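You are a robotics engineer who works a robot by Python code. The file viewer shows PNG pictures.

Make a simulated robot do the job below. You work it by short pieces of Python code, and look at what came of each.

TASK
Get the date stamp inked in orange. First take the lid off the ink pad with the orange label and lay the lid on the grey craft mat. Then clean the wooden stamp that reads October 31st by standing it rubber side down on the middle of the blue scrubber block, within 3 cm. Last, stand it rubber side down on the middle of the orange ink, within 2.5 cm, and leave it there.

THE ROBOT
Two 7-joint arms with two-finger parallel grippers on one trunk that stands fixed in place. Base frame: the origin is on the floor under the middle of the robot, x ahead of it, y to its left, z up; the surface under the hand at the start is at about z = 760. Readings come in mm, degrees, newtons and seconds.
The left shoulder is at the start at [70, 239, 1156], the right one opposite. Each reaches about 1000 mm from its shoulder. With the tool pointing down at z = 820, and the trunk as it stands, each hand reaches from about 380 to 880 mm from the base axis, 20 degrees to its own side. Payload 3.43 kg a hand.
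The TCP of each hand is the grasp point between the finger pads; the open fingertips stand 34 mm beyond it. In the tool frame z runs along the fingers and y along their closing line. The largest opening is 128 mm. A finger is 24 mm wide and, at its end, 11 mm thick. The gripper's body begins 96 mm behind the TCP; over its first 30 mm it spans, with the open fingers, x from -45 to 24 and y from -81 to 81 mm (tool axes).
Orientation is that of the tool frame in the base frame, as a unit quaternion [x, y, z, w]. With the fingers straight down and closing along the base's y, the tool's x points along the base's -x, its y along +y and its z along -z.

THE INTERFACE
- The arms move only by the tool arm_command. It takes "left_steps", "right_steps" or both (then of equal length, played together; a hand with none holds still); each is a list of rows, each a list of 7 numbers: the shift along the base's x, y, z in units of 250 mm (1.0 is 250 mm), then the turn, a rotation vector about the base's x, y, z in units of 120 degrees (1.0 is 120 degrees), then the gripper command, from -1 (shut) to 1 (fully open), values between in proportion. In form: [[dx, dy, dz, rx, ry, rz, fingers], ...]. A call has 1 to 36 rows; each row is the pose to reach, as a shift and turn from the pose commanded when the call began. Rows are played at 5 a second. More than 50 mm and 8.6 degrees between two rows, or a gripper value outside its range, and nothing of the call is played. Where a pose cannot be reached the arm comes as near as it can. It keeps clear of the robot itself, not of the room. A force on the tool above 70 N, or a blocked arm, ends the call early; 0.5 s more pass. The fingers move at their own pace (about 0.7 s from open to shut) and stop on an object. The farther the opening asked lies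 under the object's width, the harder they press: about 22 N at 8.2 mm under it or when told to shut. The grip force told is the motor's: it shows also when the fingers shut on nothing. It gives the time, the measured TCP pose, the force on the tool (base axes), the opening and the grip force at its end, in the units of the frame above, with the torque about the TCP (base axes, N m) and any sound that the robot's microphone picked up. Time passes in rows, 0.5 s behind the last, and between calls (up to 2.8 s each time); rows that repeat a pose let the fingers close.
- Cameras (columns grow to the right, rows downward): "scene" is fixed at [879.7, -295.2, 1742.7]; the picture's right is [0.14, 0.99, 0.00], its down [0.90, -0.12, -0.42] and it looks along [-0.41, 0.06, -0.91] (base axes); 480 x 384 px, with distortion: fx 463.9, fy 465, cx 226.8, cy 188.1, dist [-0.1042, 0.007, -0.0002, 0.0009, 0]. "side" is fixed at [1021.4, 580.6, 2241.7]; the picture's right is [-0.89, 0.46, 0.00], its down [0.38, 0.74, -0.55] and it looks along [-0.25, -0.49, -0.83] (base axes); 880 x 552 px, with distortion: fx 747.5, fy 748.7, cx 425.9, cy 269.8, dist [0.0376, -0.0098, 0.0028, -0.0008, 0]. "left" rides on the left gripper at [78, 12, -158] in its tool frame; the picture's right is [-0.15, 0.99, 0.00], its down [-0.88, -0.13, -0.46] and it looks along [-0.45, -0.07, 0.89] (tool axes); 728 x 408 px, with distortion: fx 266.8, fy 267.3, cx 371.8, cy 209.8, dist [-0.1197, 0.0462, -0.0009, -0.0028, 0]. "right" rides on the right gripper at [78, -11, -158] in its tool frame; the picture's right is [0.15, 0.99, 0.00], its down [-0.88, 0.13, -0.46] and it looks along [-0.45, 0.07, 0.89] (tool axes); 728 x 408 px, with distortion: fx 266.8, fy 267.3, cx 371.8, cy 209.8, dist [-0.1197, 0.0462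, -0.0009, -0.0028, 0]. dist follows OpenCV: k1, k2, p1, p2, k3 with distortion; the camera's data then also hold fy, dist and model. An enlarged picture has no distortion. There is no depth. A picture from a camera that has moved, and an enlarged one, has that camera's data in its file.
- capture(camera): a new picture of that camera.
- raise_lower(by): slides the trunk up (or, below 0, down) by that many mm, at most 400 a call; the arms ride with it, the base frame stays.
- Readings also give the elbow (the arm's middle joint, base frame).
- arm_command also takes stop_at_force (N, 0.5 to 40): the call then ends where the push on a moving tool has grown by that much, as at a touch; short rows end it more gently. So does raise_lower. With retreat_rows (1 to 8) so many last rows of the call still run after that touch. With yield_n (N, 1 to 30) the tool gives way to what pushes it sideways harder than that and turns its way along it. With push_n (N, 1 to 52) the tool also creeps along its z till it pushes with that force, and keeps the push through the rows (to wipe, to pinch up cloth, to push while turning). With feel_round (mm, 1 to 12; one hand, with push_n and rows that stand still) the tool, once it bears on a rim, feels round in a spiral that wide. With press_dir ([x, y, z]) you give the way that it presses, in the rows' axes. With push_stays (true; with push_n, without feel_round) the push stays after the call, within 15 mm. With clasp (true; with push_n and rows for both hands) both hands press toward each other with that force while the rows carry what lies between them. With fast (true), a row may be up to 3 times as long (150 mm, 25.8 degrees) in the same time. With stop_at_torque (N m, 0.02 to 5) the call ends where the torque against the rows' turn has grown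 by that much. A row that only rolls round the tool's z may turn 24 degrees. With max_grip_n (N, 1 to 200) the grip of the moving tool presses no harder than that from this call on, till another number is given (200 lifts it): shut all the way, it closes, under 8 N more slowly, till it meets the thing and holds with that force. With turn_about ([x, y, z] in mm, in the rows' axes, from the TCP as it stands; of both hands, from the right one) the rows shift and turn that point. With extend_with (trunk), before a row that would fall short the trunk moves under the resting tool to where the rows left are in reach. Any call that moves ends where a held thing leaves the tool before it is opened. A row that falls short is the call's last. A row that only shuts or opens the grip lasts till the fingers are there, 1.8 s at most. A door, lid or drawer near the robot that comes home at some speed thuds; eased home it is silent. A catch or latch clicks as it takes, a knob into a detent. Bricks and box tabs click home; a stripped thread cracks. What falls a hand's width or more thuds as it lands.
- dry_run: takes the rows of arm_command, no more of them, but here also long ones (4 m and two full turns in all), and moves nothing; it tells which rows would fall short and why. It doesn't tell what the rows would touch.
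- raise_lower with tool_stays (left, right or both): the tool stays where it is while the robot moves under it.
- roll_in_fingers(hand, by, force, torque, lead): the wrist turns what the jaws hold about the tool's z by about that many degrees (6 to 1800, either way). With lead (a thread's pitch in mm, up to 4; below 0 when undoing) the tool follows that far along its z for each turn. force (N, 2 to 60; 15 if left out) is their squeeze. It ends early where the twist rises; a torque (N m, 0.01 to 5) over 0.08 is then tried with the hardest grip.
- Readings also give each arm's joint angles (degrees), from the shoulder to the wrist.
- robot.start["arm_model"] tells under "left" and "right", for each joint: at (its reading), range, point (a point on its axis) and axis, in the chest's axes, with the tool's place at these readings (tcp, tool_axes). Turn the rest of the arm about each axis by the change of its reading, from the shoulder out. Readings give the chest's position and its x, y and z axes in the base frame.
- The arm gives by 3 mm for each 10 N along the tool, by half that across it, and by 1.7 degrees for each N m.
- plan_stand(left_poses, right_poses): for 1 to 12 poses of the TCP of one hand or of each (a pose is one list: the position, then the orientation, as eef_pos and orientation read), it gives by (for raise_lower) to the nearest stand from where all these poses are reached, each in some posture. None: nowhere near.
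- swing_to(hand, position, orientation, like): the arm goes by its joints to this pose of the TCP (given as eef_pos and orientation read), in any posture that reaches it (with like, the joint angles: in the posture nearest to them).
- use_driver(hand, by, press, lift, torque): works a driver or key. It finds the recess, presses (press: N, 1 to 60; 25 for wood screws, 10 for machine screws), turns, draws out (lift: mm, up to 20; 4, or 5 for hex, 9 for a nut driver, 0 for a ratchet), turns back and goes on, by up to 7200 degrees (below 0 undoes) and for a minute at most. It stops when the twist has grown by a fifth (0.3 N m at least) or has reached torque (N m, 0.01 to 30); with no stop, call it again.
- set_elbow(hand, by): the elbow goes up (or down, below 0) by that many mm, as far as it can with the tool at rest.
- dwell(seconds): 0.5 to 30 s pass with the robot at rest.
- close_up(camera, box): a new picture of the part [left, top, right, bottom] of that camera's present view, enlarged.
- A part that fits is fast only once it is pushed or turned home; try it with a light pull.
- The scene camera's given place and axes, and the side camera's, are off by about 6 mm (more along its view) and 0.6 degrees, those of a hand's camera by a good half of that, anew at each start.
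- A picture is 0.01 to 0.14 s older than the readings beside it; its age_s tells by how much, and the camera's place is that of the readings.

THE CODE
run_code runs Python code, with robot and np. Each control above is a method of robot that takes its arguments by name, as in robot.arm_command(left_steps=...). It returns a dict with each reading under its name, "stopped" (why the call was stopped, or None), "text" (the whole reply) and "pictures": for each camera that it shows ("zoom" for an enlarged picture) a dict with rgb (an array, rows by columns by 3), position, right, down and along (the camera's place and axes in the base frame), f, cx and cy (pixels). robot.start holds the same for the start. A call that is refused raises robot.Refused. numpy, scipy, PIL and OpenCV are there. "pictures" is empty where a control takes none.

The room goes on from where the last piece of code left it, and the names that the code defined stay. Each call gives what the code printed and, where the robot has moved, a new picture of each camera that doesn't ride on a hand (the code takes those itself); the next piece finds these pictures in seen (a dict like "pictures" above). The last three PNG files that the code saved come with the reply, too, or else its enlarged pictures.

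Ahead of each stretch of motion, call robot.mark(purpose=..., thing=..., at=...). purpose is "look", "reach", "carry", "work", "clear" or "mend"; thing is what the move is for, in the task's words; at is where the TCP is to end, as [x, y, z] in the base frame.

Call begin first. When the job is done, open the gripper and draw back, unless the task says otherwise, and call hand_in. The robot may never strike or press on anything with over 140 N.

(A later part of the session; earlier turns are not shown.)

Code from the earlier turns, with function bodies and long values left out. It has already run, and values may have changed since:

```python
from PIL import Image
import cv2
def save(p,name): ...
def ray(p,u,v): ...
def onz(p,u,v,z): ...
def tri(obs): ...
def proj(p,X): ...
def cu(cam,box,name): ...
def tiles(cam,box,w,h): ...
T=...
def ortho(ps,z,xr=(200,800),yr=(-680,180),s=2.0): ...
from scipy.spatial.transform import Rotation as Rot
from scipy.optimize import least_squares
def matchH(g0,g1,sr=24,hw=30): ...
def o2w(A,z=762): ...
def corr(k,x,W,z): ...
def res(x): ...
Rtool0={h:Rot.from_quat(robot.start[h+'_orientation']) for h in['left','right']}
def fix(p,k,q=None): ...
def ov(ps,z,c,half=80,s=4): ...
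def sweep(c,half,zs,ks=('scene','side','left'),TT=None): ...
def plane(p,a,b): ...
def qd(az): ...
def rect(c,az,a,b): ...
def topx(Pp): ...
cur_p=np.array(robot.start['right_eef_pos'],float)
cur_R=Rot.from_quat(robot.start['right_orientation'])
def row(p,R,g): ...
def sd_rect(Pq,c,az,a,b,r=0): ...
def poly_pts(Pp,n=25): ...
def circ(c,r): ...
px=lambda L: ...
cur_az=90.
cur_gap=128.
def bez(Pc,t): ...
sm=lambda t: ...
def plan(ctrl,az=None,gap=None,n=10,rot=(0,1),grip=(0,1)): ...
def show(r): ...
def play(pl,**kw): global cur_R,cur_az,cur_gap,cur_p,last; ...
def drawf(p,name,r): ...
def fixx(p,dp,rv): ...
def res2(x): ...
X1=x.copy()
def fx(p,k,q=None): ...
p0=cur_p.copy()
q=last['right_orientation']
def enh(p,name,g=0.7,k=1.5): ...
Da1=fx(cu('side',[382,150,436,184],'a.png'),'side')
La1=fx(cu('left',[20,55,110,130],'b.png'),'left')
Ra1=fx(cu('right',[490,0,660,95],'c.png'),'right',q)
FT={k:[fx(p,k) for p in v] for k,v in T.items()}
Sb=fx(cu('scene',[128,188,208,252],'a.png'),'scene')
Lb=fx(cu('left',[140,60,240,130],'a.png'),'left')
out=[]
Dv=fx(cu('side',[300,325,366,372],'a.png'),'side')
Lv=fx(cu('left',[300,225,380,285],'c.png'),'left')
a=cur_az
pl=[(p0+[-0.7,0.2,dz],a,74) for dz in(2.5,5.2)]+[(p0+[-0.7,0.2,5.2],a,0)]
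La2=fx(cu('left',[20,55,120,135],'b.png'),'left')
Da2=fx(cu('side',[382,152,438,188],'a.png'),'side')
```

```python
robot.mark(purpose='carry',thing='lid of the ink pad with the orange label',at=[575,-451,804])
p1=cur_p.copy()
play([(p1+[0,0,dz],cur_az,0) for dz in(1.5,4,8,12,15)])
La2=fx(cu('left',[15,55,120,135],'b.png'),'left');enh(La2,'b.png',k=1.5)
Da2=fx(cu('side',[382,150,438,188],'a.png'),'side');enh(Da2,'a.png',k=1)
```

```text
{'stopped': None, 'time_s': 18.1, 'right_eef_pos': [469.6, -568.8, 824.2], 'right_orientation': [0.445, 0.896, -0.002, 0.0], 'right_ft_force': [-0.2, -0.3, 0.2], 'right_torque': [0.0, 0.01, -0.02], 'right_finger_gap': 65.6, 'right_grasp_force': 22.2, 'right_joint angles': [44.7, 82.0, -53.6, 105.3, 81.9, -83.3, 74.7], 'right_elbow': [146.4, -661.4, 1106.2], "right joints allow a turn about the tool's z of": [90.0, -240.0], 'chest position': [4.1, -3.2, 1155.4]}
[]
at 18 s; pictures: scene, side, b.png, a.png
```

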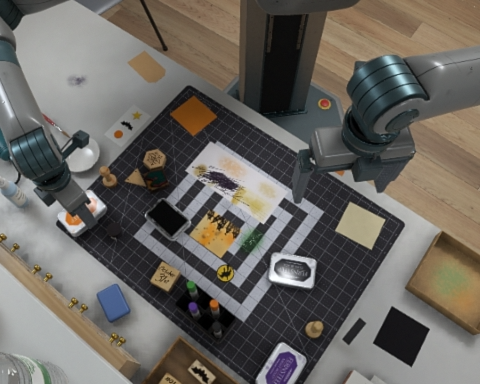

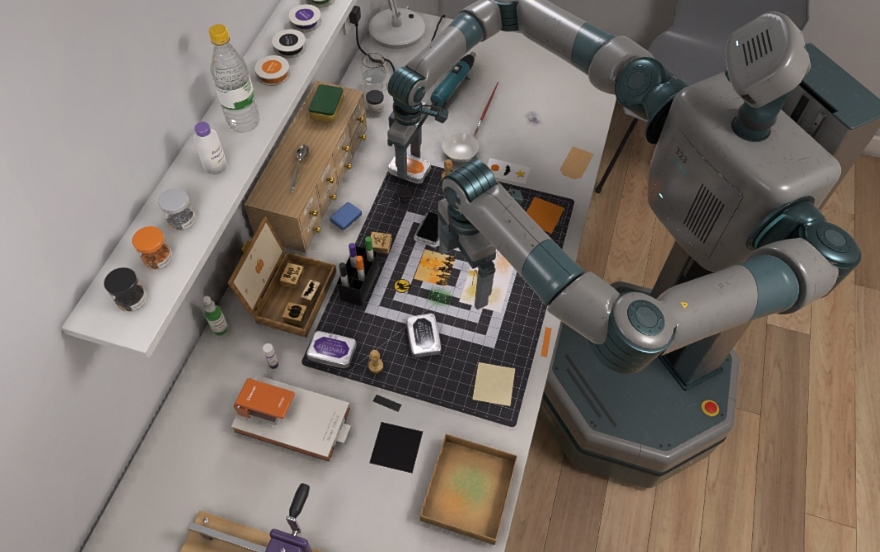

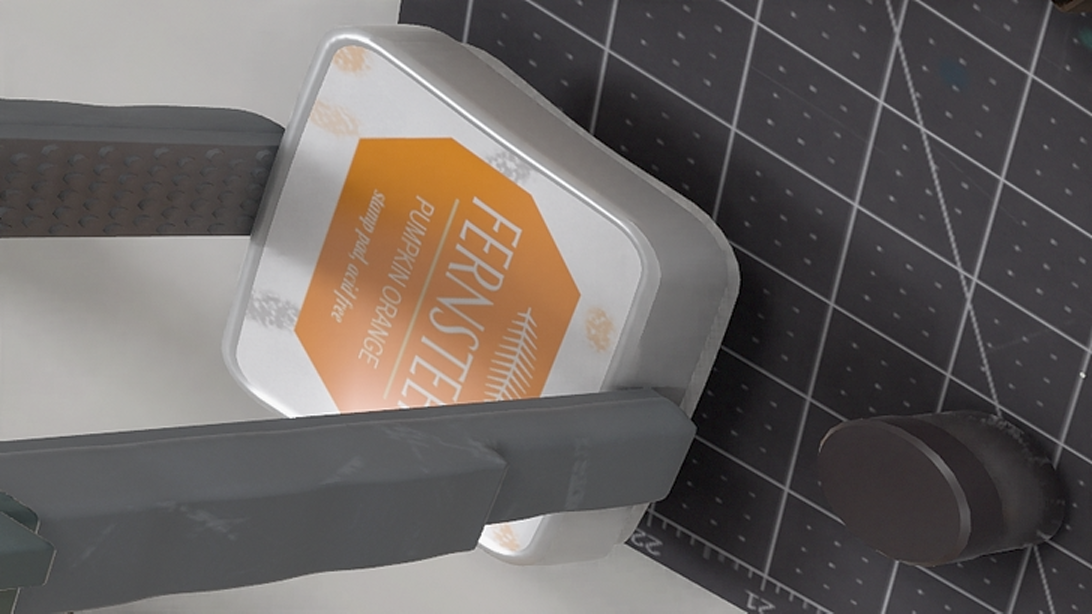

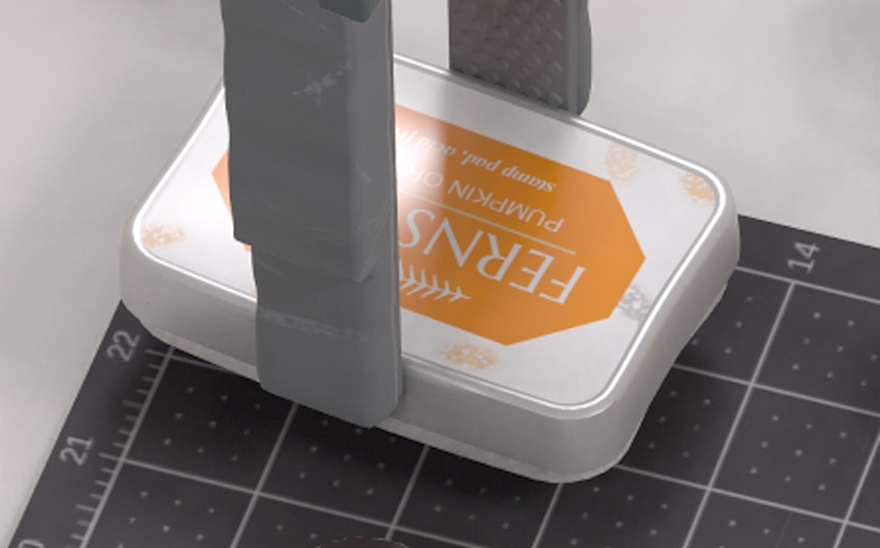

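```python
from scipy.spatial.transform import Slerp
def qh(phi,up=False):
    z=np.array([np.cos(np.radians(phi)),np.sin(np.radians(phi)),0]);xx=np.array([0,0,1. if up else -1.]);return Rot.from_matrix(np.stack([xx,np.cross(z,xx),z],1))
Lp_=np.array(robot.start['left_eef_pos'],float);LR_=Rot.from_quat(robot.start['left_orientation']);Lg_=128.
def lrow(p,R,gap): return list((np.array(p)-Lp_)/250)+list(np.degrees((R*LR_.inv()).as_rotvec())/120)+[float(gap/64-1)]
def lplan(ctrl,R,gap,n,rot=(0,1)):
    sl=Slerp([0,1],Rot.concatenate([LR_,R]));out=[]
    for i in range(1,n+1):
        t=i/n;out.append((bez([Lp_]+list(ctrl),sm(t)),sl(float(sm((t-rot[0])/(rot[1]-rot[0])))),gap))
    return out
def fk(h,qj):
    m=robot.start['arm_model'][h];R=Rot.identity();t=np.zeros(3);pts=[];axs=[]
    for a0,pt,ax,a in zip(m['at'],m['point'],m['axis'],qj):
        pt=np.array(pt);ax=np.array(ax)/np.linalg.norm(ax);pts.append(R.apply(pt)+t);axs.append(R.apply(ax))
        Rj=Rot.from_rotvec(ax*np.radians(a-a0));t=t+R.apply(pt-Rj.apply(pt));R=R*Rj
    A=np.array(last['chest axes']).T;c=np.array(last['chest position'])
    return A@(R.apply(m['tcp'])+t)+c,Rot.from_matrix(A@R.as_matrix()@np.array(m['tool_axes']).T),np.array(pts)@A.T+c,np.array(axs)@A.T
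def ik(h,qj,p,R):
    qj=np.array(qj,float)
    for _ in range(30):
        t,Rt,pts,axs=fk(h,qj);e=np.r_[(p-t)/300,(R*Rt.inv()).as_rotvec()]
        J=np.vstack([np.cross(axs,t-pts).T/300,axs.T]);qj+=np.degrees(J.T@np.linalg.solve(J@J.T+1e-3*np.eye(6),e))
    return qj
for phi in(-90,-70,-55):
    Mp=np.array([490,-260,930.]);zz=qh(phi).apply([0,0,1])
    lp=lplan([Mp-zz*110+[0,0,60],Mp-zz*110],qh(phi),128,24);rp=plan([cur_p+[0,0,110],Mp+[0,-60,54],Mp+[0,0,54]],az=180+phi,n=24)
    lp2=[(Mp-zz*d,qh(phi),128) for d in(80,40,0)]+[(Mp,qh(phi),96)]
    print(phi,robot.dry_run(left_steps=[lrow(*a) for a in lp+lp2],right_steps=[row(p,qd(a),66/64-1) for p,a,g in rp+[rp[-1]]*4])['text'])
    qj=last['left_joint angles']
    for i,(p,R,g) in enumerate(lp+lp2):
        qj=ik('left',qj,p,R)
        if i%4==3: print('  ',np.round(qj),np.round(fk('left',qj)[2][3]))
```

```text
-90 every row is in reach
   [ 100.    7.  -82.   89.  -84.   94. -102.] [ 492.  262. 1233.]
   [  94.   13.  -81.  109.  -99.   79. -102.] [ 492.  307. 1193.]
   [  83.   21.  -83.  124. -125.   61. -108.] [ 480.  359. 1111.]
   [  69.   27.  -86.  125. -146.   34. -124.] [ 441.  406. 1019.]
   [  65.   29.  -91.  115. -153.    3. -137.] [424. 418. 992.]
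   [  65.   28.  -94.  109. -157.  -10. -140.] [425. 413. 988.]
   [  63.   14.  -92.  100. -156.   -4. -141.] [447. 310. 963.]
-70 every row is in reach
   [ 100.    7.  -82.   90.  -85.   94. -100.] [ 491.  258. 1236.]
   [  97.   11.  -83.  111. -101.   82.  -93.] [ 493.  289. 1212.]
   [  89.   14.  -89.  130. -134.   74.  -87.] [ 493.  312. 1152.]
   [  76.   19.  -97.  136. -172.   62.  -92.] [ 471.  349. 1051.]
   [  64.   25.  -98.  130. -200.   41.  -95.] [428. 389. 973.]
   [  57.   27.  -95.  126. -212.   30.  -93.] [403. 402. 940.]
   [  60.   12.  -94.  111. -209.   29.  -92.] [437. 299. 940.]
-55 left hand would fall short: row 16, 17, 18, 19, 20, 21, 22, 23, 24, 25, 26, 27, 28 (row 16: joint 5 at its end (1 is at the shoulder); short by 10.0 mm and 6.0 degrees; another posture of the arm reaches the last pose; with extend_with the robot looks for a place from which the rows are in reach)
   [101.   6. -83.  90. -85.  95. -98.] [ 491.  254. 1239.]
   [  99.    8.  -85.  112. -102.   85.  -87.] [ 493.  268. 1226.]
   [  95.    7.  -93.  131. -135.   83.  -74.] [ 498.  257. 1188.]
   [  86.    5. -109.  138. -175.   86.  -72.] [ 498.  248. 1118.]
   [  80.    7. -121.  135. -206.   81.  -73.] [ 489.  264. 1067.]
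   [  78.    8. -125.  132. -218.   78.  -72.] [ 485.  273. 1051.]
   [  80.    0. -120.  115. -212.   68.  -66.] [ 489.  211. 1067.]
at 18 s; pictures: scene, side
```

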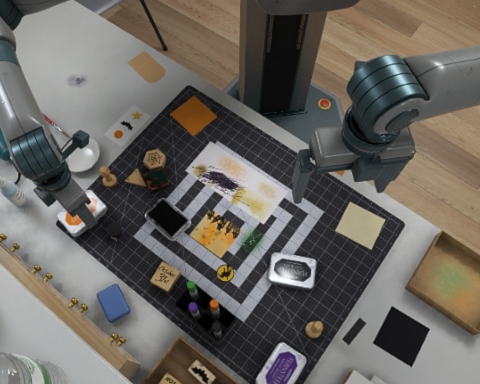

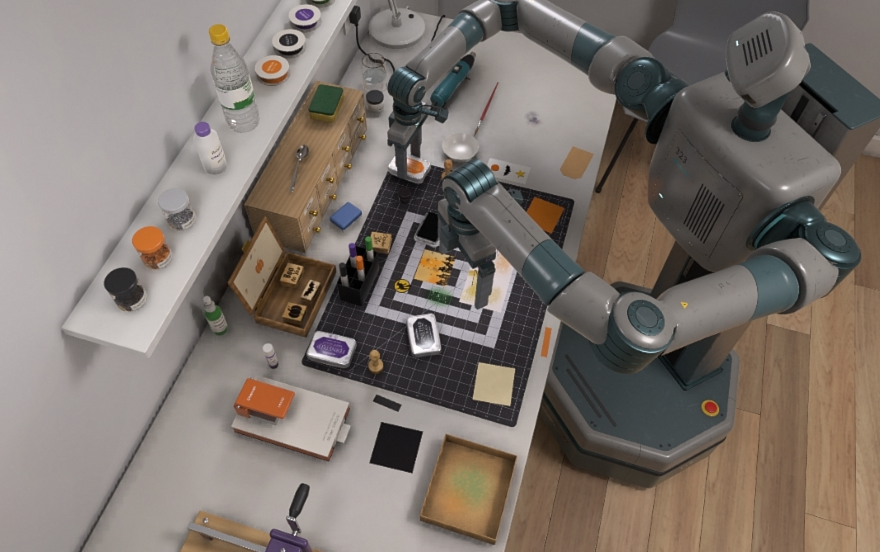

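```python
for phi in(-100,-110):
    Mp=np.array([490,-260,930.]);zz=qh(phi).apply([0,0,1])
    lp=lplan([Mp-zz*110+[0,0,60],Mp-zz*110],qh(phi),128,24);rp=plan([cur_p+[0,0,110],Mp+[0,-60,54],Mp+[0,0,54]],az=180+phi,n=24)
    lp2=[(Mp-zz*d,qh(phi),128) for d in(80,40,0)]+[(Mp,qh(phi),96)]
    print(phi,robot.dry_run(left_steps=[lrow(*a) for a in lp+lp2],right_steps=[row(p,qd(a),66/64-1) for p,a,g in rp+[rp[-1]]*4])['text'])
    qj=last['left_joint angles']
    for i,(p,R,g) in enumerate(lp+lp2):
        qj=ik('left',qj,p,R)
        if i%4==3: print('  ',np.round(qj),np.round(fk('left',qj)[2][3]))
r=robot.dwell(seconds=2);show(r)
La3=fx(cu('left',[15,55,120,135],'b.png'),'left')
A_=np.asarray(La2['rgb'])[80:330,380:520];B_=np.asarray(La3['rgb'])[80:330,380:520]
Image.fromarray(cv2.resize(np.hstack([A_,B_]).astype(np.uint8),None,fx=4,fy=4,interpolation=cv2.INTER_CUBIC)).save('b.png')
```

```text
-100 every row is in reach
   [  99.    7.  -81.   88.  -84.   94. -104.] [ 492.  262. 1231.]
   [  93.   14.  -80.  106.  -98.   78. -107.] [ 492.  312. 1184.]
   [  81.   22.  -80.  119. -117.   56. -120.] [ 475.  369. 1095.]
   [  71.   28.  -86.  117. -119.   24. -150.] [ 444.  409. 1031.]
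   [  90.   21. -123.  105. -116.  -27. -160.] [ 480.  365. 1140.]
   [  89.   18. -126.   98. -125.  -39. -158.] [ 485.  346. 1130.]
   [  85.    7. -119.   93. -119.  -31. -162.] [ 495.  263. 1100.]
-110 every row is in reach
   [  99.    7.  -81.   88.  -84.   93. -105.] [ 492.  262. 1229.]
   [  92.   14.  -79.  104.  -96.   77. -112.] [ 492.  314. 1176.]
   [  78.   22.  -77.  114. -108.   54. -133.] [ 472.  369. 1080.]
   [  66.   25.  -76.  108.  -86.   30. -187.] [438. 393. 997.]
   [  50.   18.  -60.   93.  -58.   47. -241.] [397. 347. 899.]
   [  47.   14.  -56.   85.  -52.   58. -255.] [390. 318. 880.]
   [  47.    5.  -61.   84.  -58.   49. -252.] [396. 246. 876.]
{'stopped': None, 'time_s': 20.1, 'right_eef_pos': [469.8, -568.8, 824.2], 'right_orientation': [0.445, 0.896, -0.002, 0.0], 'right_ft_force': [-0.2, -0.5, -0.5], 'right_mean force': [-0.03, 0.21, -0.43], 'right_torque': [0.02, 0.03, -0.01], 'right_finger_gap': 65.6, 'right_grasp_force': 22.7, 'right_joint angles': [44.7, 81.9, -53.6, 105.3, 81.8, -83.3, 74.7], 'right_elbow': [146.4, -661.4, 1106.2], 'chest position': [4.2, -3.3, 1155.4]}
[]
at 20 s; pictures: scene, side, b.png
```

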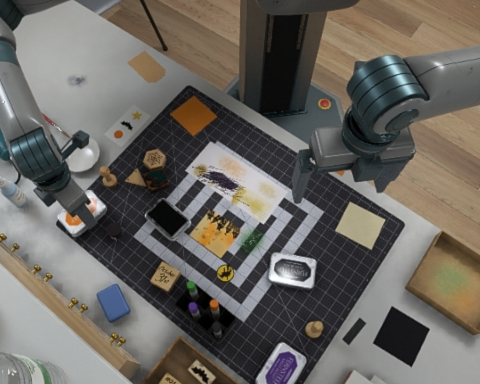

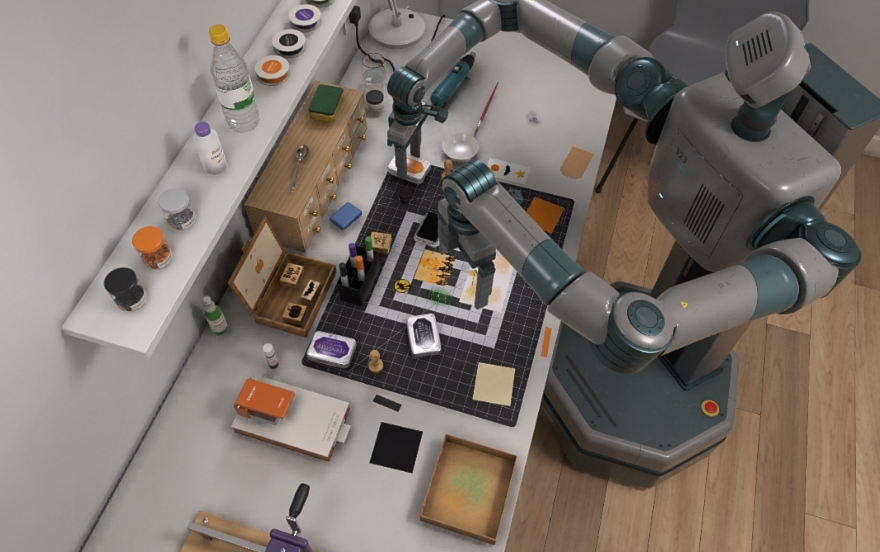

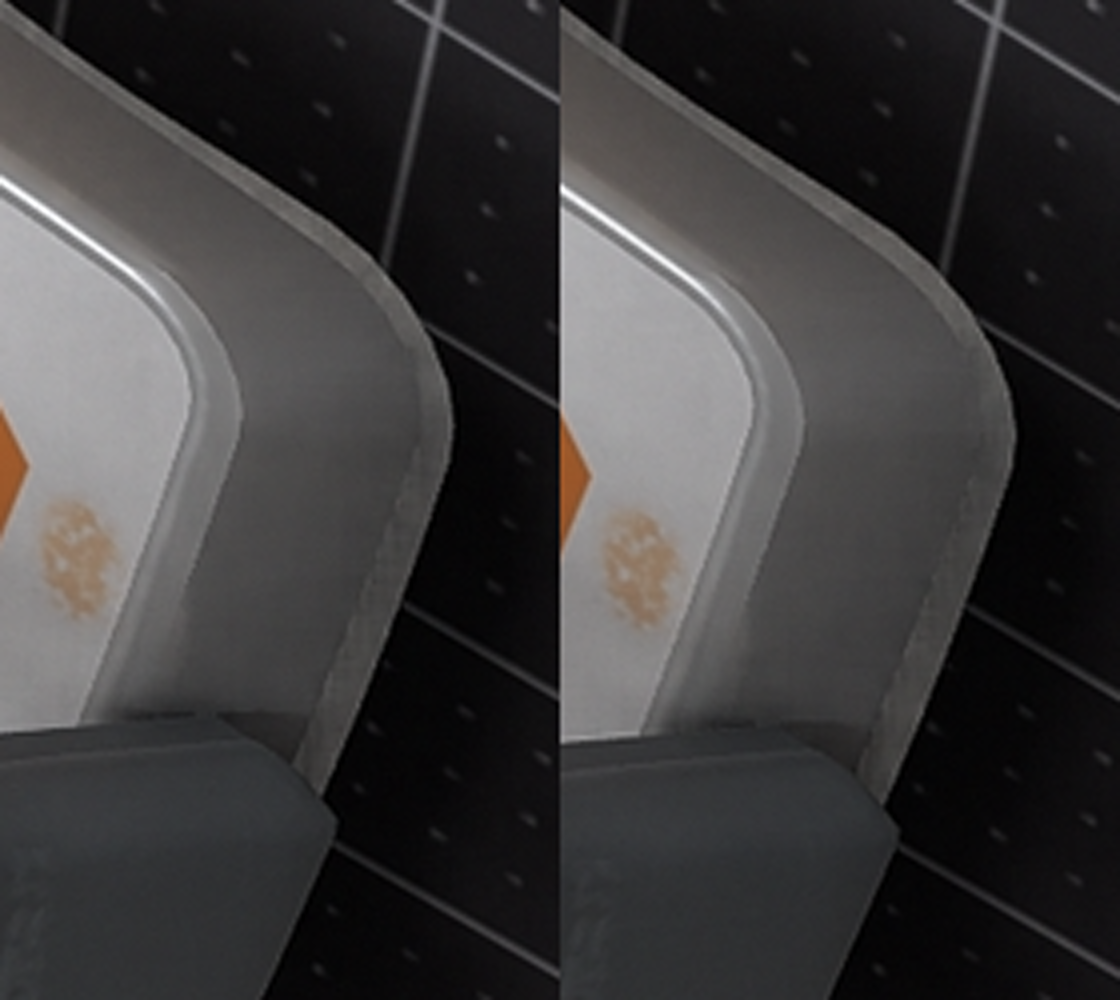

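```python
phi=-93;Mp=np.array([490,-260,930.]);zz=qh(phi).apply([0,0,1]);n=22
lp=lplan([Mp-zz*100+[0,0,60],Mp-zz*90],qh(phi),128,24);rp=plan([cur_p+[0,0,110],Mp+[0,-80,54],Mp+[0,0,54]],az=180+phi,n=24,rot=(0.1,1))
print(max(np.degrees((b[1]*a[1].inv()).magnitude()) for a,b in zip(lp[:-1],lp[1:])))
def show(r,hs=('left','right')):
    for h in hs: print({k[len(h)+1:]:r[k] for k in r if k.startswith(h)})
    print(r['stopped'],r['time_s'],r['chest position'],[l for l in r['text'].split('\n') if not l.startswith(('left','right','chest','trunk','time'))])
def play2(lp,rp=None,**kw):
    global cur_p,cur_R,cur_az,cur_gap,last,Lp_,LR_,Lg_
    a=dict(left_steps=[lrow(*s) for s in lp])
    if rp: a['right_steps']=[row(p,qd(az),g/64-1) for p,az,g in rp]
    last=robot.arm_command(**a,**kw)
    Lp_,LR_,Lg_=np.array(lp[-1][0]),lp[-1][1],lp[-1][2]
    if rp: cur_p,cur_az,cur_gap=np.array(rp[-1][0]),rp[-1][1],rp[-1][2];cur_R=qd(cur_az)
    show(last);return last
d=robot.dry_run(left_steps=[lrow(*s) for s in lp],right_steps=[row(p,qd(az),g/64-1) for p,az,g in rp])['text'];print(d)
if d.startswith('every row'):
    robot.mark(purpose='carry',thing='ink pad with the orange label',at=[490,-260,985])
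    play2(lp,rp)
    save(robot.capture(camera='left')['pictures']['left'],'a.png');save(robot.capture(camera='right')['pictures']['right'],'b.png')
```

```text
7.599539941601066
every row is in reach
{'eef_pos': [495.2, -169.5, 932.9], 'orientation': [-0.512, -0.485, 0.517, -0.486], 'ft_force': [-0.3, 0.0, 0.3], 'torque': [0.0, 0.01, 0.03], 'finger_gap': 127.9, 'grasp_force': 0.1, 'joint angles': [69.6, 24.8, -99.1, 105.9, -148.9, -14.2, -145.1], 'elbow': [445.6, 389.3, 1009.1], "joints allow a turn about the tool's z of": [40.0, -350.0]}
{'eef_pos': [488.5, -259.3, 986.2], 'orientation': [0.026, 1.0, 0.0, -0.001], 'ft_force': [-0.4, 1.1, -0.2], 'torque': [0.01, 0.0, -0.02], 'finger_gap': 65.6, 'grasp_force': 21.6, 'joint angles': [85.2, 52.4, -71.8, 124.8, 95.8, -103.6, 75.7], 'elbow': [352.1, -561.4, 1143.2], "joints allow a turn about the tool's z of": [90.0, -240.0]}
None 26.1 [5.4, -1.5, 1157.4] []
at 26 s; pictures: scene, side, a.png, b.png
```

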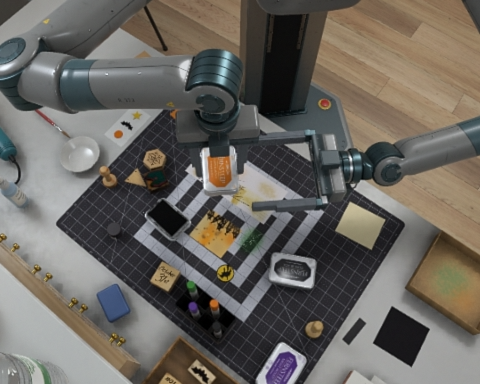

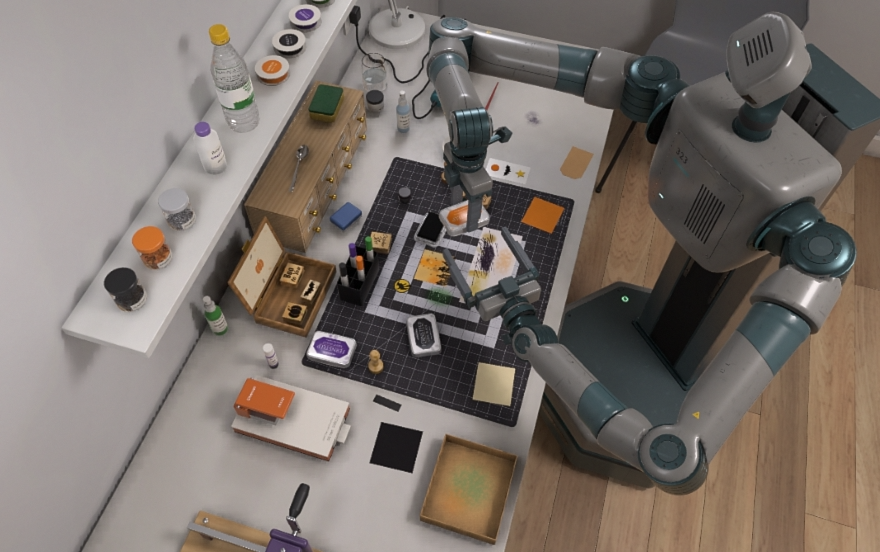

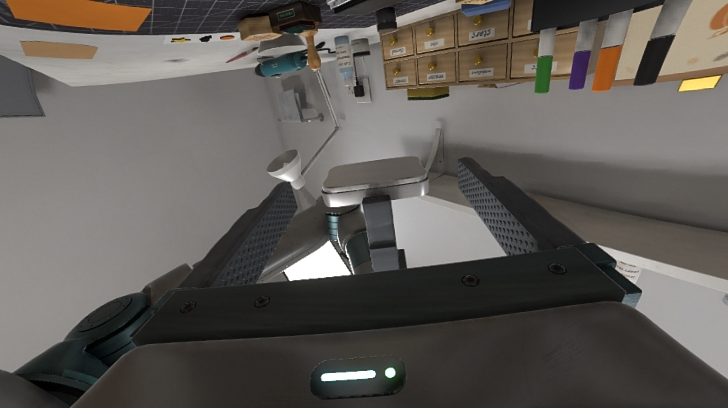

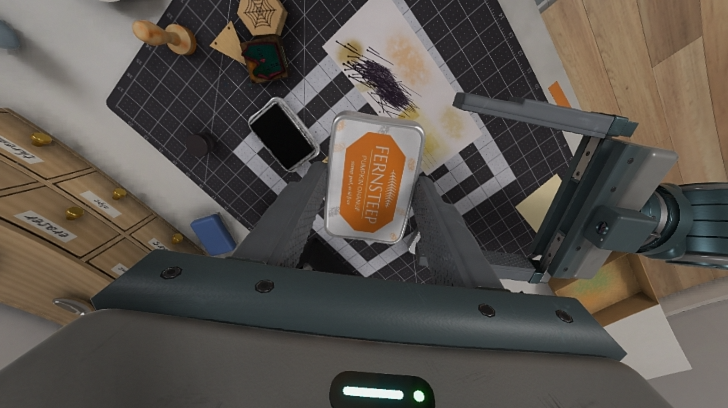

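```python
r2=dict(last)
Lr=cu('left',[270,130,490,250],'a.png');enh(Lr,'a.png',k=2)
Lr2=cu('left',[312,145,442,218],'b.png');enh(Lr2,'b.png',k=2)
Dr=cu('side',[430,190,550,280],'c.png');enh(Dr,'c.png',k=1.5)
```

```text
at 26 s; pictures: a.png, b.png, c.png
```

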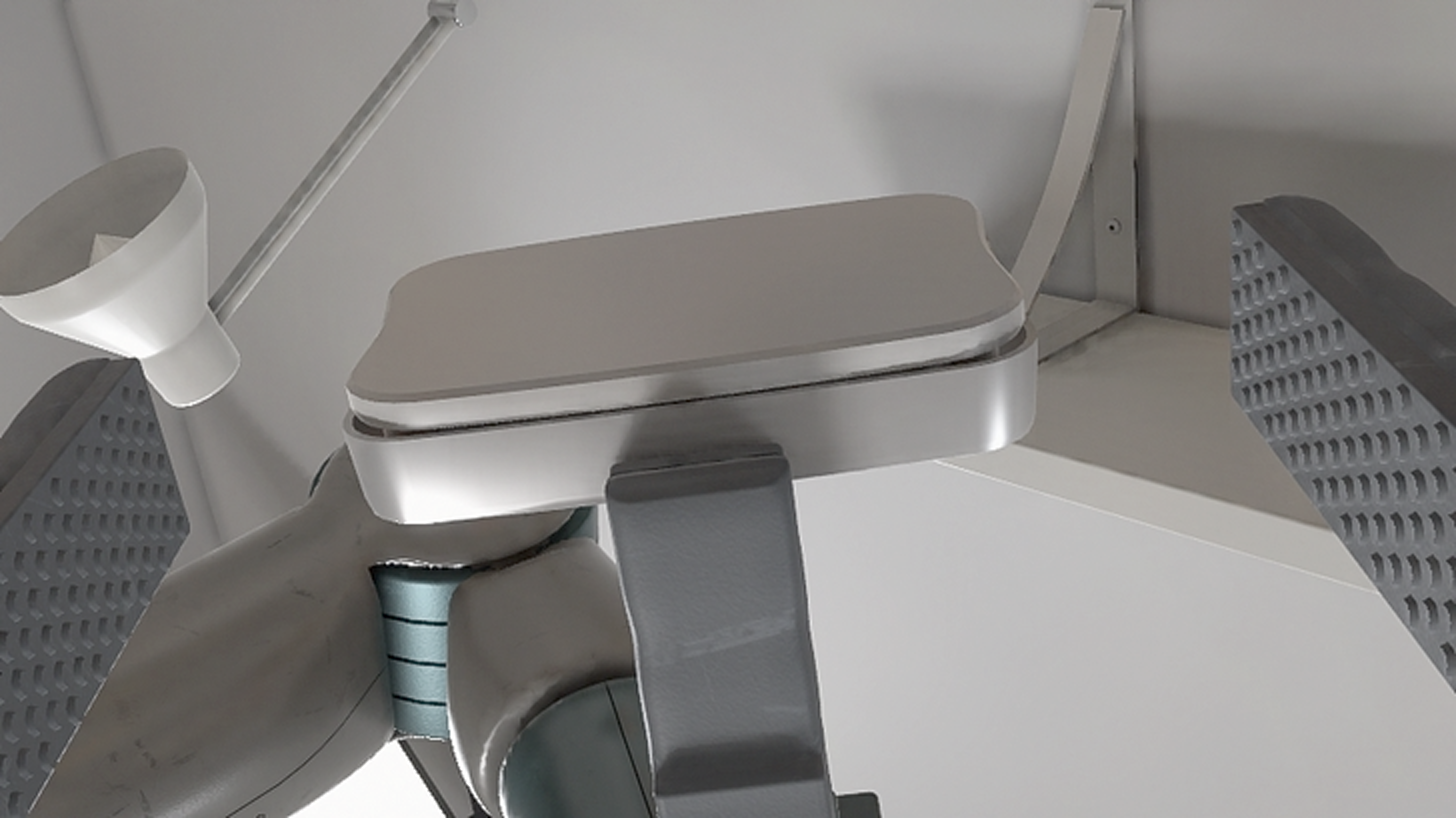

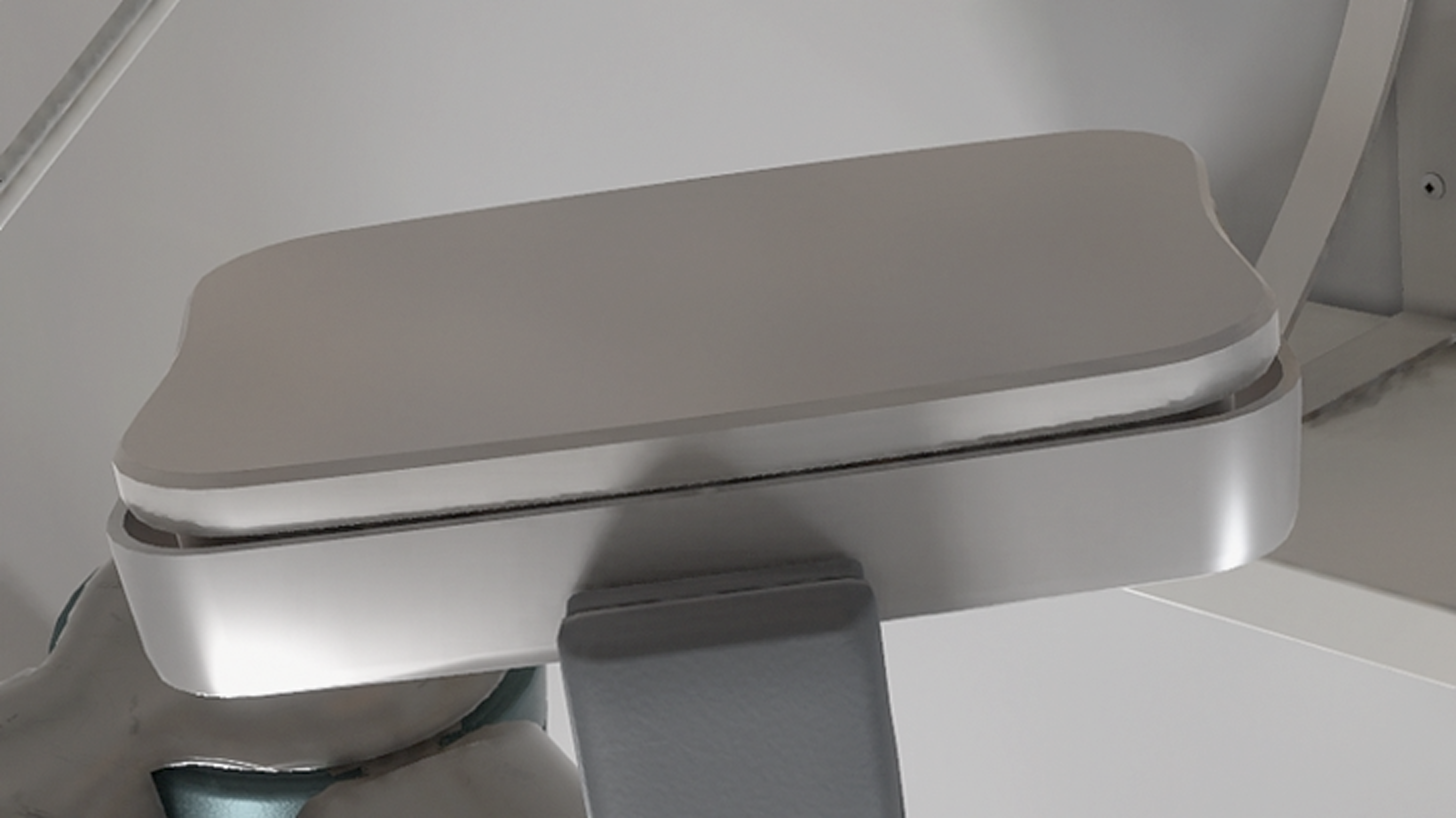

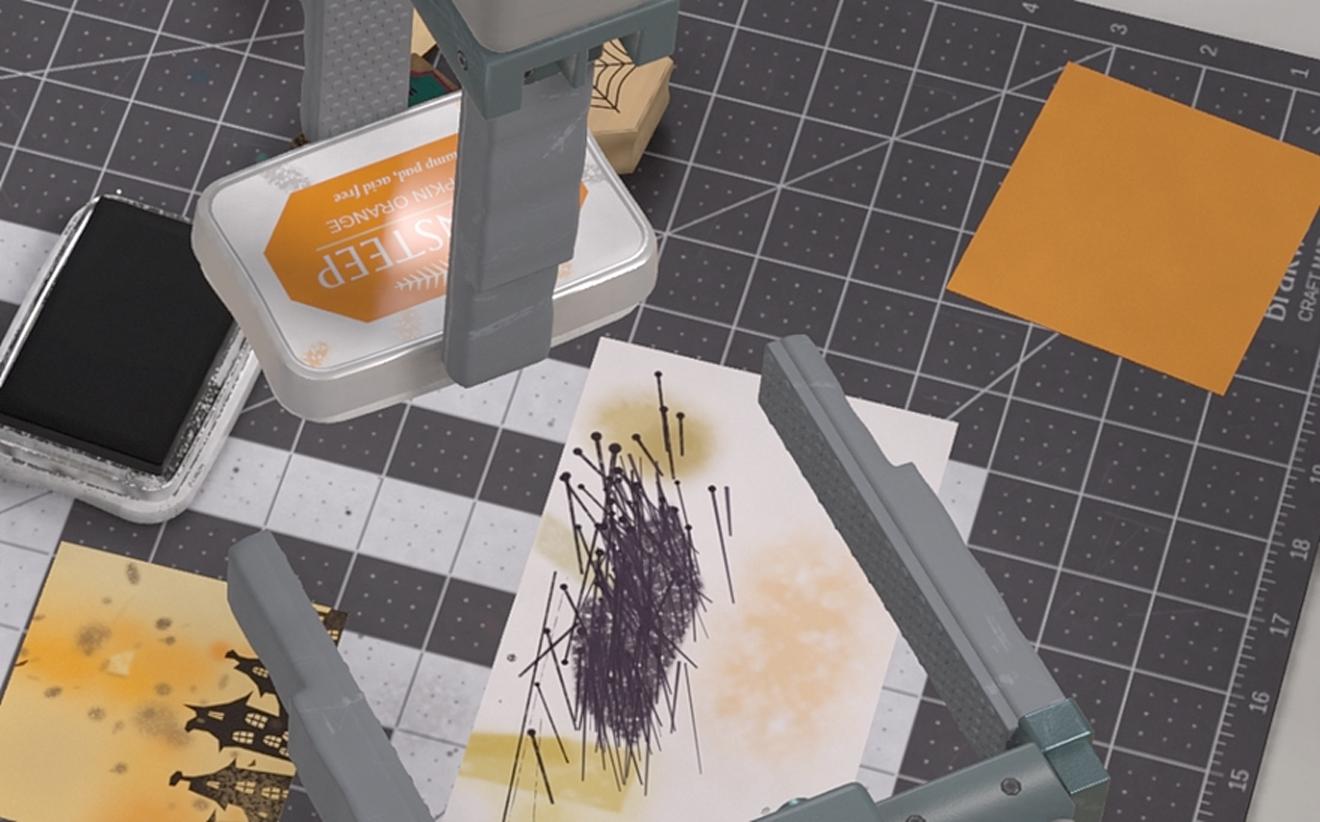

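```python
def intool(p,r,h):
    R=Rot.from_quat(r[h+'_orientation']).inv();p=dict(p);p['position']=R.apply(np.array(p['position'])-r[h+'_eef_pos'])
    for a in['right','down','along']:p[a]=R.apply(np.array(p[a]))
    return p
h2=lambda L:(np.array(L,float)+.5)/2-.5
Lt=intool(Lr,r2,'left');print(Lt['position'])
tipsL=np.array([[12,-64,34],[-12,-64,34],[12,64,34],[-12,64,34.]]);uv=h2([(137,360),(190,530),(1233,208),(1232,395)])
pr=np.r_[Rtool0['left'].inv().apply(X1[18:21]),Rtool0['left'].inv().apply(X1[21:24])]
f=lambda x:np.r_[((proj(fixx(Lt,x[:3],x[3:]),tipsL)-uv)/1.5).ravel(),(x-pr)/np.r_[2,2,2,.2,.2,.2]]
s_=least_squares(f,pr);XL=s_.x;print(pr,XL,s_.fun)
Ltf=fixx(Lt,XL[:3],XL[3:])
RL=Rot.from_quat(r2['left_orientation']);rt=RL.inv().apply(np.array(r2['right_eef_pos'])-r2['left_eef_pos']);print('right tcp in left tool',rt)
zc=rt[2]
for n,pts,dz in[('right tip',[(613,465),(780,445)],-33),('lid edge',[(420,437),(690,403),(960,368)],-33),('base chamfer top',[(420,401),(690,368),(950,332)],-32.5),('near bottom',[(420,393),(690,360),(950,324)],-31.5),('far bottom',[(480,251),(690,221),(890,197)],31.5)]:
    print(n,[onz(Ltf,*a,zc+dz) for a in h2(pts)])
print('ends',[onz(Ltf,*a,zc+dz) for a,dz in zip(h2([(346,388),(1025,305),(392,290),(982,215)]),(-23,-23,21,21))])
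```

```text
[  77.3    10.83 -157.25]
[-3.15  0.64  0.52  0.46  0.2  -0.02] [-3.   -0.65  0.9   0.52  0.16 -0.06] [-0.01 -1.41  0.57  1.63 -0.43 -1.4  -0.2   1.33  0.07 -0.65  0.19  0.31
 -0.19 -0.17]
right tcp in left tool [-52.74  -1.69  90.36]
right tip [array([-20.37, -12.98,  57.36]), array([-20.66,   9.99,  57.36])]
lid edge [array([-12.51, -38.28,  57.36]), array([-12.81,  -1.26,  57.36]), array([-12.97,  34.97,  57.36])]
base chamfer top [array([ -7.54, -37.28,  57.86]), array([-8.03, -0.59, 57.86]), array([-7.91, 34.07, 57.86])]
near bottom [array([ -6.78, -37.26,  58.86]), array([-7.29, -0.48, 58.86]), array([-7.18, 34.26, 58.86])]
far bottom [array([ -6.84, -35.77, 121.86]), array([ -6.79,  -0.15, 121.86]), array([ -7.51,  33.1 , 121.86])]
ends [array([ -7.76, -49.27,  67.36]), array([-9.12, 45.55, 67.36]), array([ -8.18, -49.56, 111.36]), array([ -9.44,  46.51, 111.36])]
at 26 s; pictures: none, as the robot has not moved
```

```python
dW=RL.apply([1.0,-1.6,90]);print(dW)
tg=Lp_+dW
lp=lplan([tg],LR_,128,9);lp=[(p,R,128-22*sm((i+1-3)/6)) for i,(p,R,g) in enumerate(lp)]
print(robot.dry_run(left_steps=[lrow(*s) for s in lp])['text'])
robot.mark(purpose='reach',thing='base of the ink pad with the orange label',at=[float(v) for v in np.array(r2['left_eef_pos'])+dW])
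play2(lp);r3=dict(last)
Lr=cu('left',[255,150,505,290],'a.png');enh(Lr,'a.png',k=2)
Sr=cu('scene',[190,140,270,204],'b.png');enh(Sr,'b.png',k=2)
```

```text
[ -6.82 -89.76  -0.44]
every row is in reach
{'eef_pos': [486.7, -259.6, 932.7], 'orientation': [-0.511, -0.486, 0.517, -0.485], 'ft_force': [-0.3, 0.1, 0.7], 'torque': [0.01, -0.01, 0.01], 'finger_gap': 108.0, 'grasp_force': 0.2, 'joint angles': [66.7, 13.6, -95.7, 99.5, -148.4, -8.6, -146.0], 'elbow': [457.3, 307.9, 985.4], "joints allow a turn about the tool's z of": [40.0, -350.0]}
{'eef_pos': [488.5, -259.4, 986.2], 'orientation': [0.026, 1.0, 0.0, -0.001], 'ft_force': [0.2, -0.3, -0.3], 'torque': [-0.01, 0.0, 0.04], 'finger_gap': 65.6, 'grasp_force': 21.8, 'joint angles': [85.2, 52.3, -71.8, 124.8, 95.8, -103.6, 75.8], 'elbow': [352.1, -561.4, 1143.2]}
None 28.4 [5.4, -2.0, 1157.4] []
at 28 s; pictures: scene, side, a.png, b.png
```

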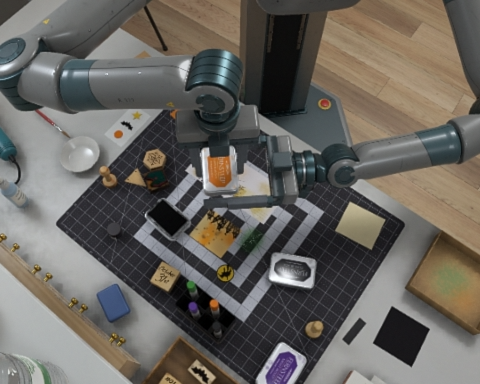

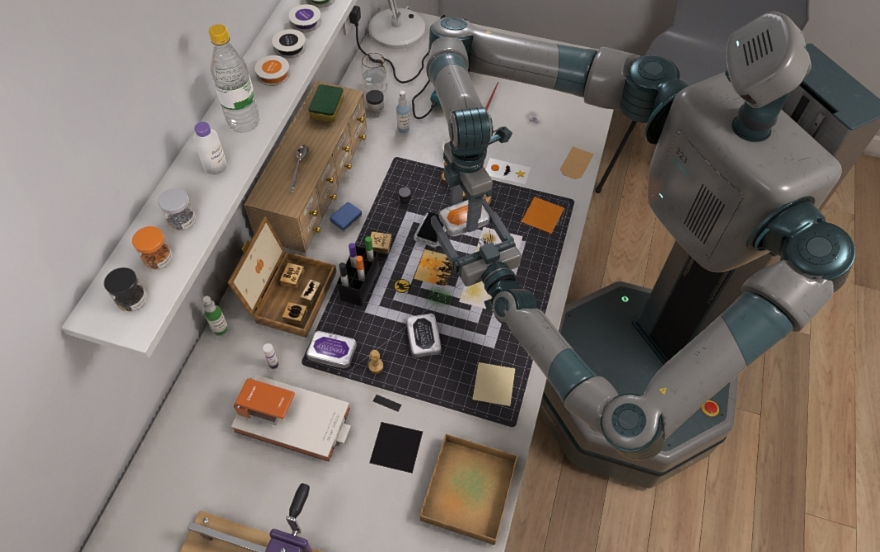

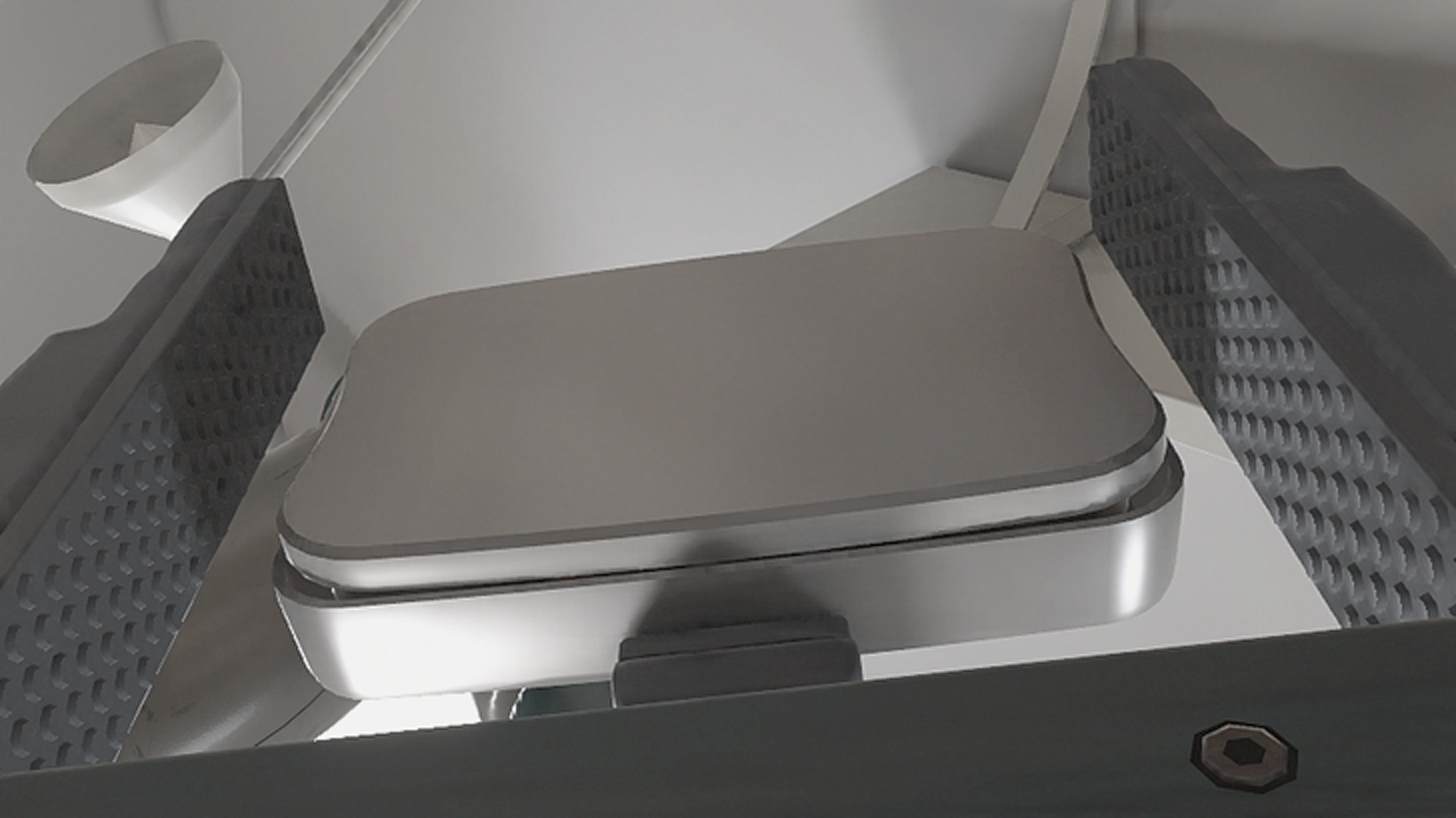

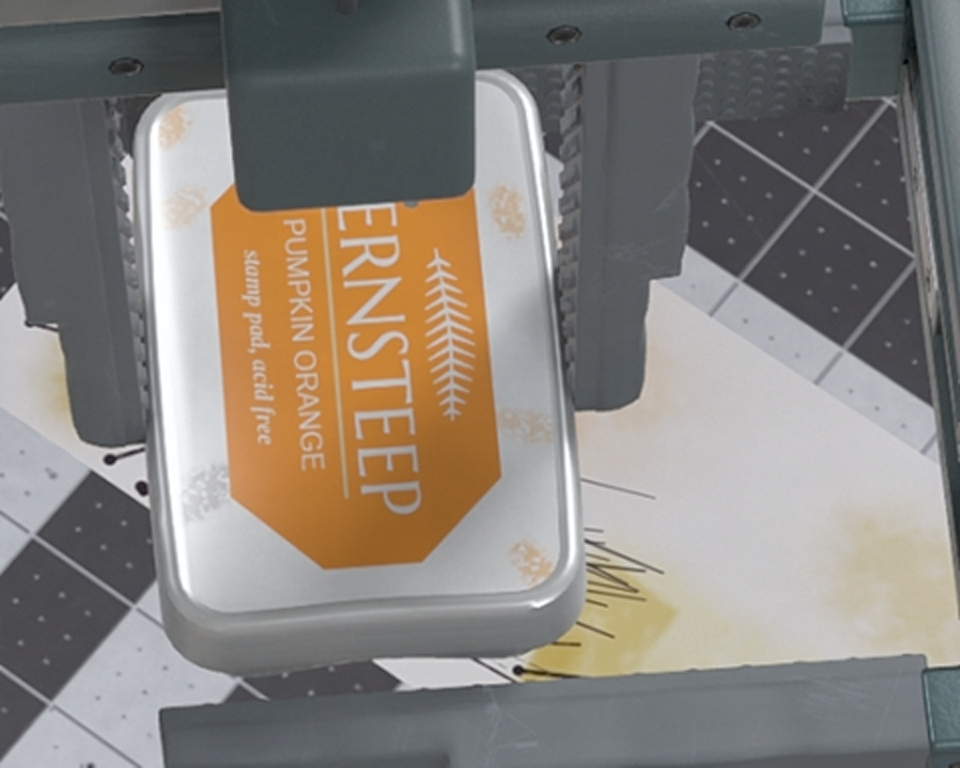

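```python
Ltf3=fixx(intool(Lr,r3,'left'),XL[:3],XL[3:])
RL=Rot.from_quat(r3['left_orientation']);rt=RL.inv().apply(np.array(r3['right_eef_pos'])-r3['left_eef_pos']);print('right tcp in left tool',rt)
zc=rt[2]
for n,pts,dz in[('right tip',[(621,638),(846,615)],-33),('lid edge',[(380,604),(720,565),(1060,527)],-33),('base chamfer top',[(380,558),(720,524),(1060,483)],-32.5),('near bottom',[(380,546),(720,512),(1060,470)],-31.5),('far bottom',[(460,292),(720,256),(960,229)],31.5)]:
    print(n,[onz(Ltf3,*a,zc+dz) for a in h2(pts)])
def ony(p,u,v,y):
    o,d=ray(p,u,v); return o+d*(y-o[1])/d[1]
print('finger top edges',[ony(Ltf3,*a,-54) for a in h2([(324,328),(268,452),(190,615)])],[ony(Ltf3,*a,54) for a in h2([(1091,230),(1200,402),(1330,610)])])
print('finger low edges',[ony(Ltf3,*a,-54) for a in h2([(283,179),(152,372),(20,566)])],[ony(Ltf3,*a,54) for a in h2([(1089,68),(1215,218),(1400,432)])])
print('ends',[onz(Ltf3,*a,zc+dz) for a,dz in zip(h2([(277,525),(1166,420)]),(-23,-23))])
print('ribs',[onz(Ltf3,*a,zc-30) for a in h2([(334,592),(1127,503)])],[onz(Ltf,*a,90.36-30) for a in h2([(385,432),(996,353)])])
```

```text
right tcp in left tool [-53.51   1.42  -0.02]
right tip [array([-19.56,  -9.75, -33.02]), array([-19.83,  13.64, -33.02])]
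lid edge [array([-11.86, -33.59, -33.02]), array([-11.87,   1.65, -33.02]), array([-12.  ,  35.68, -33.02])]
base chamfer top [array([ -6.61, -32.42, -32.52]), array([ -7.3 ,   2.27, -32.52]), array([ -7.17,  35.93, -32.52])]
near bottom [array([ -5.82, -32.42, -31.52]), array([ -6.54,   2.39, -31.52]), array([ -6.31,  36.18, -31.52])]
far bottom [array([ -6.47, -33.18,  31.48]), array([-6.17,  3.44, 31.48]), array([-6.82, 36.29, 31.48])]
finger top edges [array([-10.  , -54.  ,  33.14]), array([-10.99, -54.  ,   0.53]), array([-11.28, -54.  , -31.92])] [array([-9.74, 54.  , 32.06]), array([ -9.11,  54.  , -17.26]), array([ -8.93,  54.  , -53.93])]
finger low edges [array([ 12.62, -54.  ,  33.58]), array([ 12.38, -54.  , -22.01]), array([ 12.26, -54.  , -56.09])] [array([13.44, 54.  , 31.04]), array([ 13.88,  54.  , -21.27]), array([ 14.72,  54.  , -64.1 ])]
ends [array([ -7.11, -45.77, -23.02]), array([ -7.29,  48.82, -23.02])]
ribs [array([-11.79, -39.1 , -30.02]), array([-12.14,  43.01, -30.02])] [array([-12.31, -43.58,  60.36]), array([-12.73,  40.24,  60.36])]
at 28 s; pictures: none, as the robot has not moved
```

```python
robot.mark(purpose='reach',thing='base of the ink pad with the orange label',at=[488,-260,933])
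tg=Lp_+RL.apply([0,1.2,0])
play2([(tg,LR_,102),(tg,LR_,0)]);r4=dict(last)
Lr=cu('left',[255,150,505,290],'a.png');enh(Lr,'a.png',k=2)
```

```text
{'eef_pos': [488.3, -260.3, 931.7], 'orientation': [-0.513, -0.486, 0.516, -0.485], 'ft_force': [-1.9, -0.4, 0.7], 'torque': [-0.01, 0.0, 0.03], 'finger_gap': 95.8, 'grasp_force': 22.4, 'joint angles': [67.0, 13.6, -95.9, 99.3, -148.4, -8.8, -145.9], 'elbow': [460.6, 307.1, 986.9], "joints allow a turn about the tool's z of": [40.0, -350.0]}
{'eef_pos': [488.8, -259.4, 986.4], 'orientation': [0.026, 1.0, 0.0, 0.0], 'ft_force': [1.2, -0.1, 1.1], 'torque': [0.0, -0.08, -0.02], 'finger_gap': 65.6, 'grasp_force': 22.2, 'joint angles': [85.2, 52.3, -71.8, 124.9, 95.7, -103.6, 75.8], 'elbow': [352.1, -561.4, 1143.2]}
None 29.4 [5.4, -1.9, 1157.4] []
at 29 s; pictures: scene, side, a.png
```

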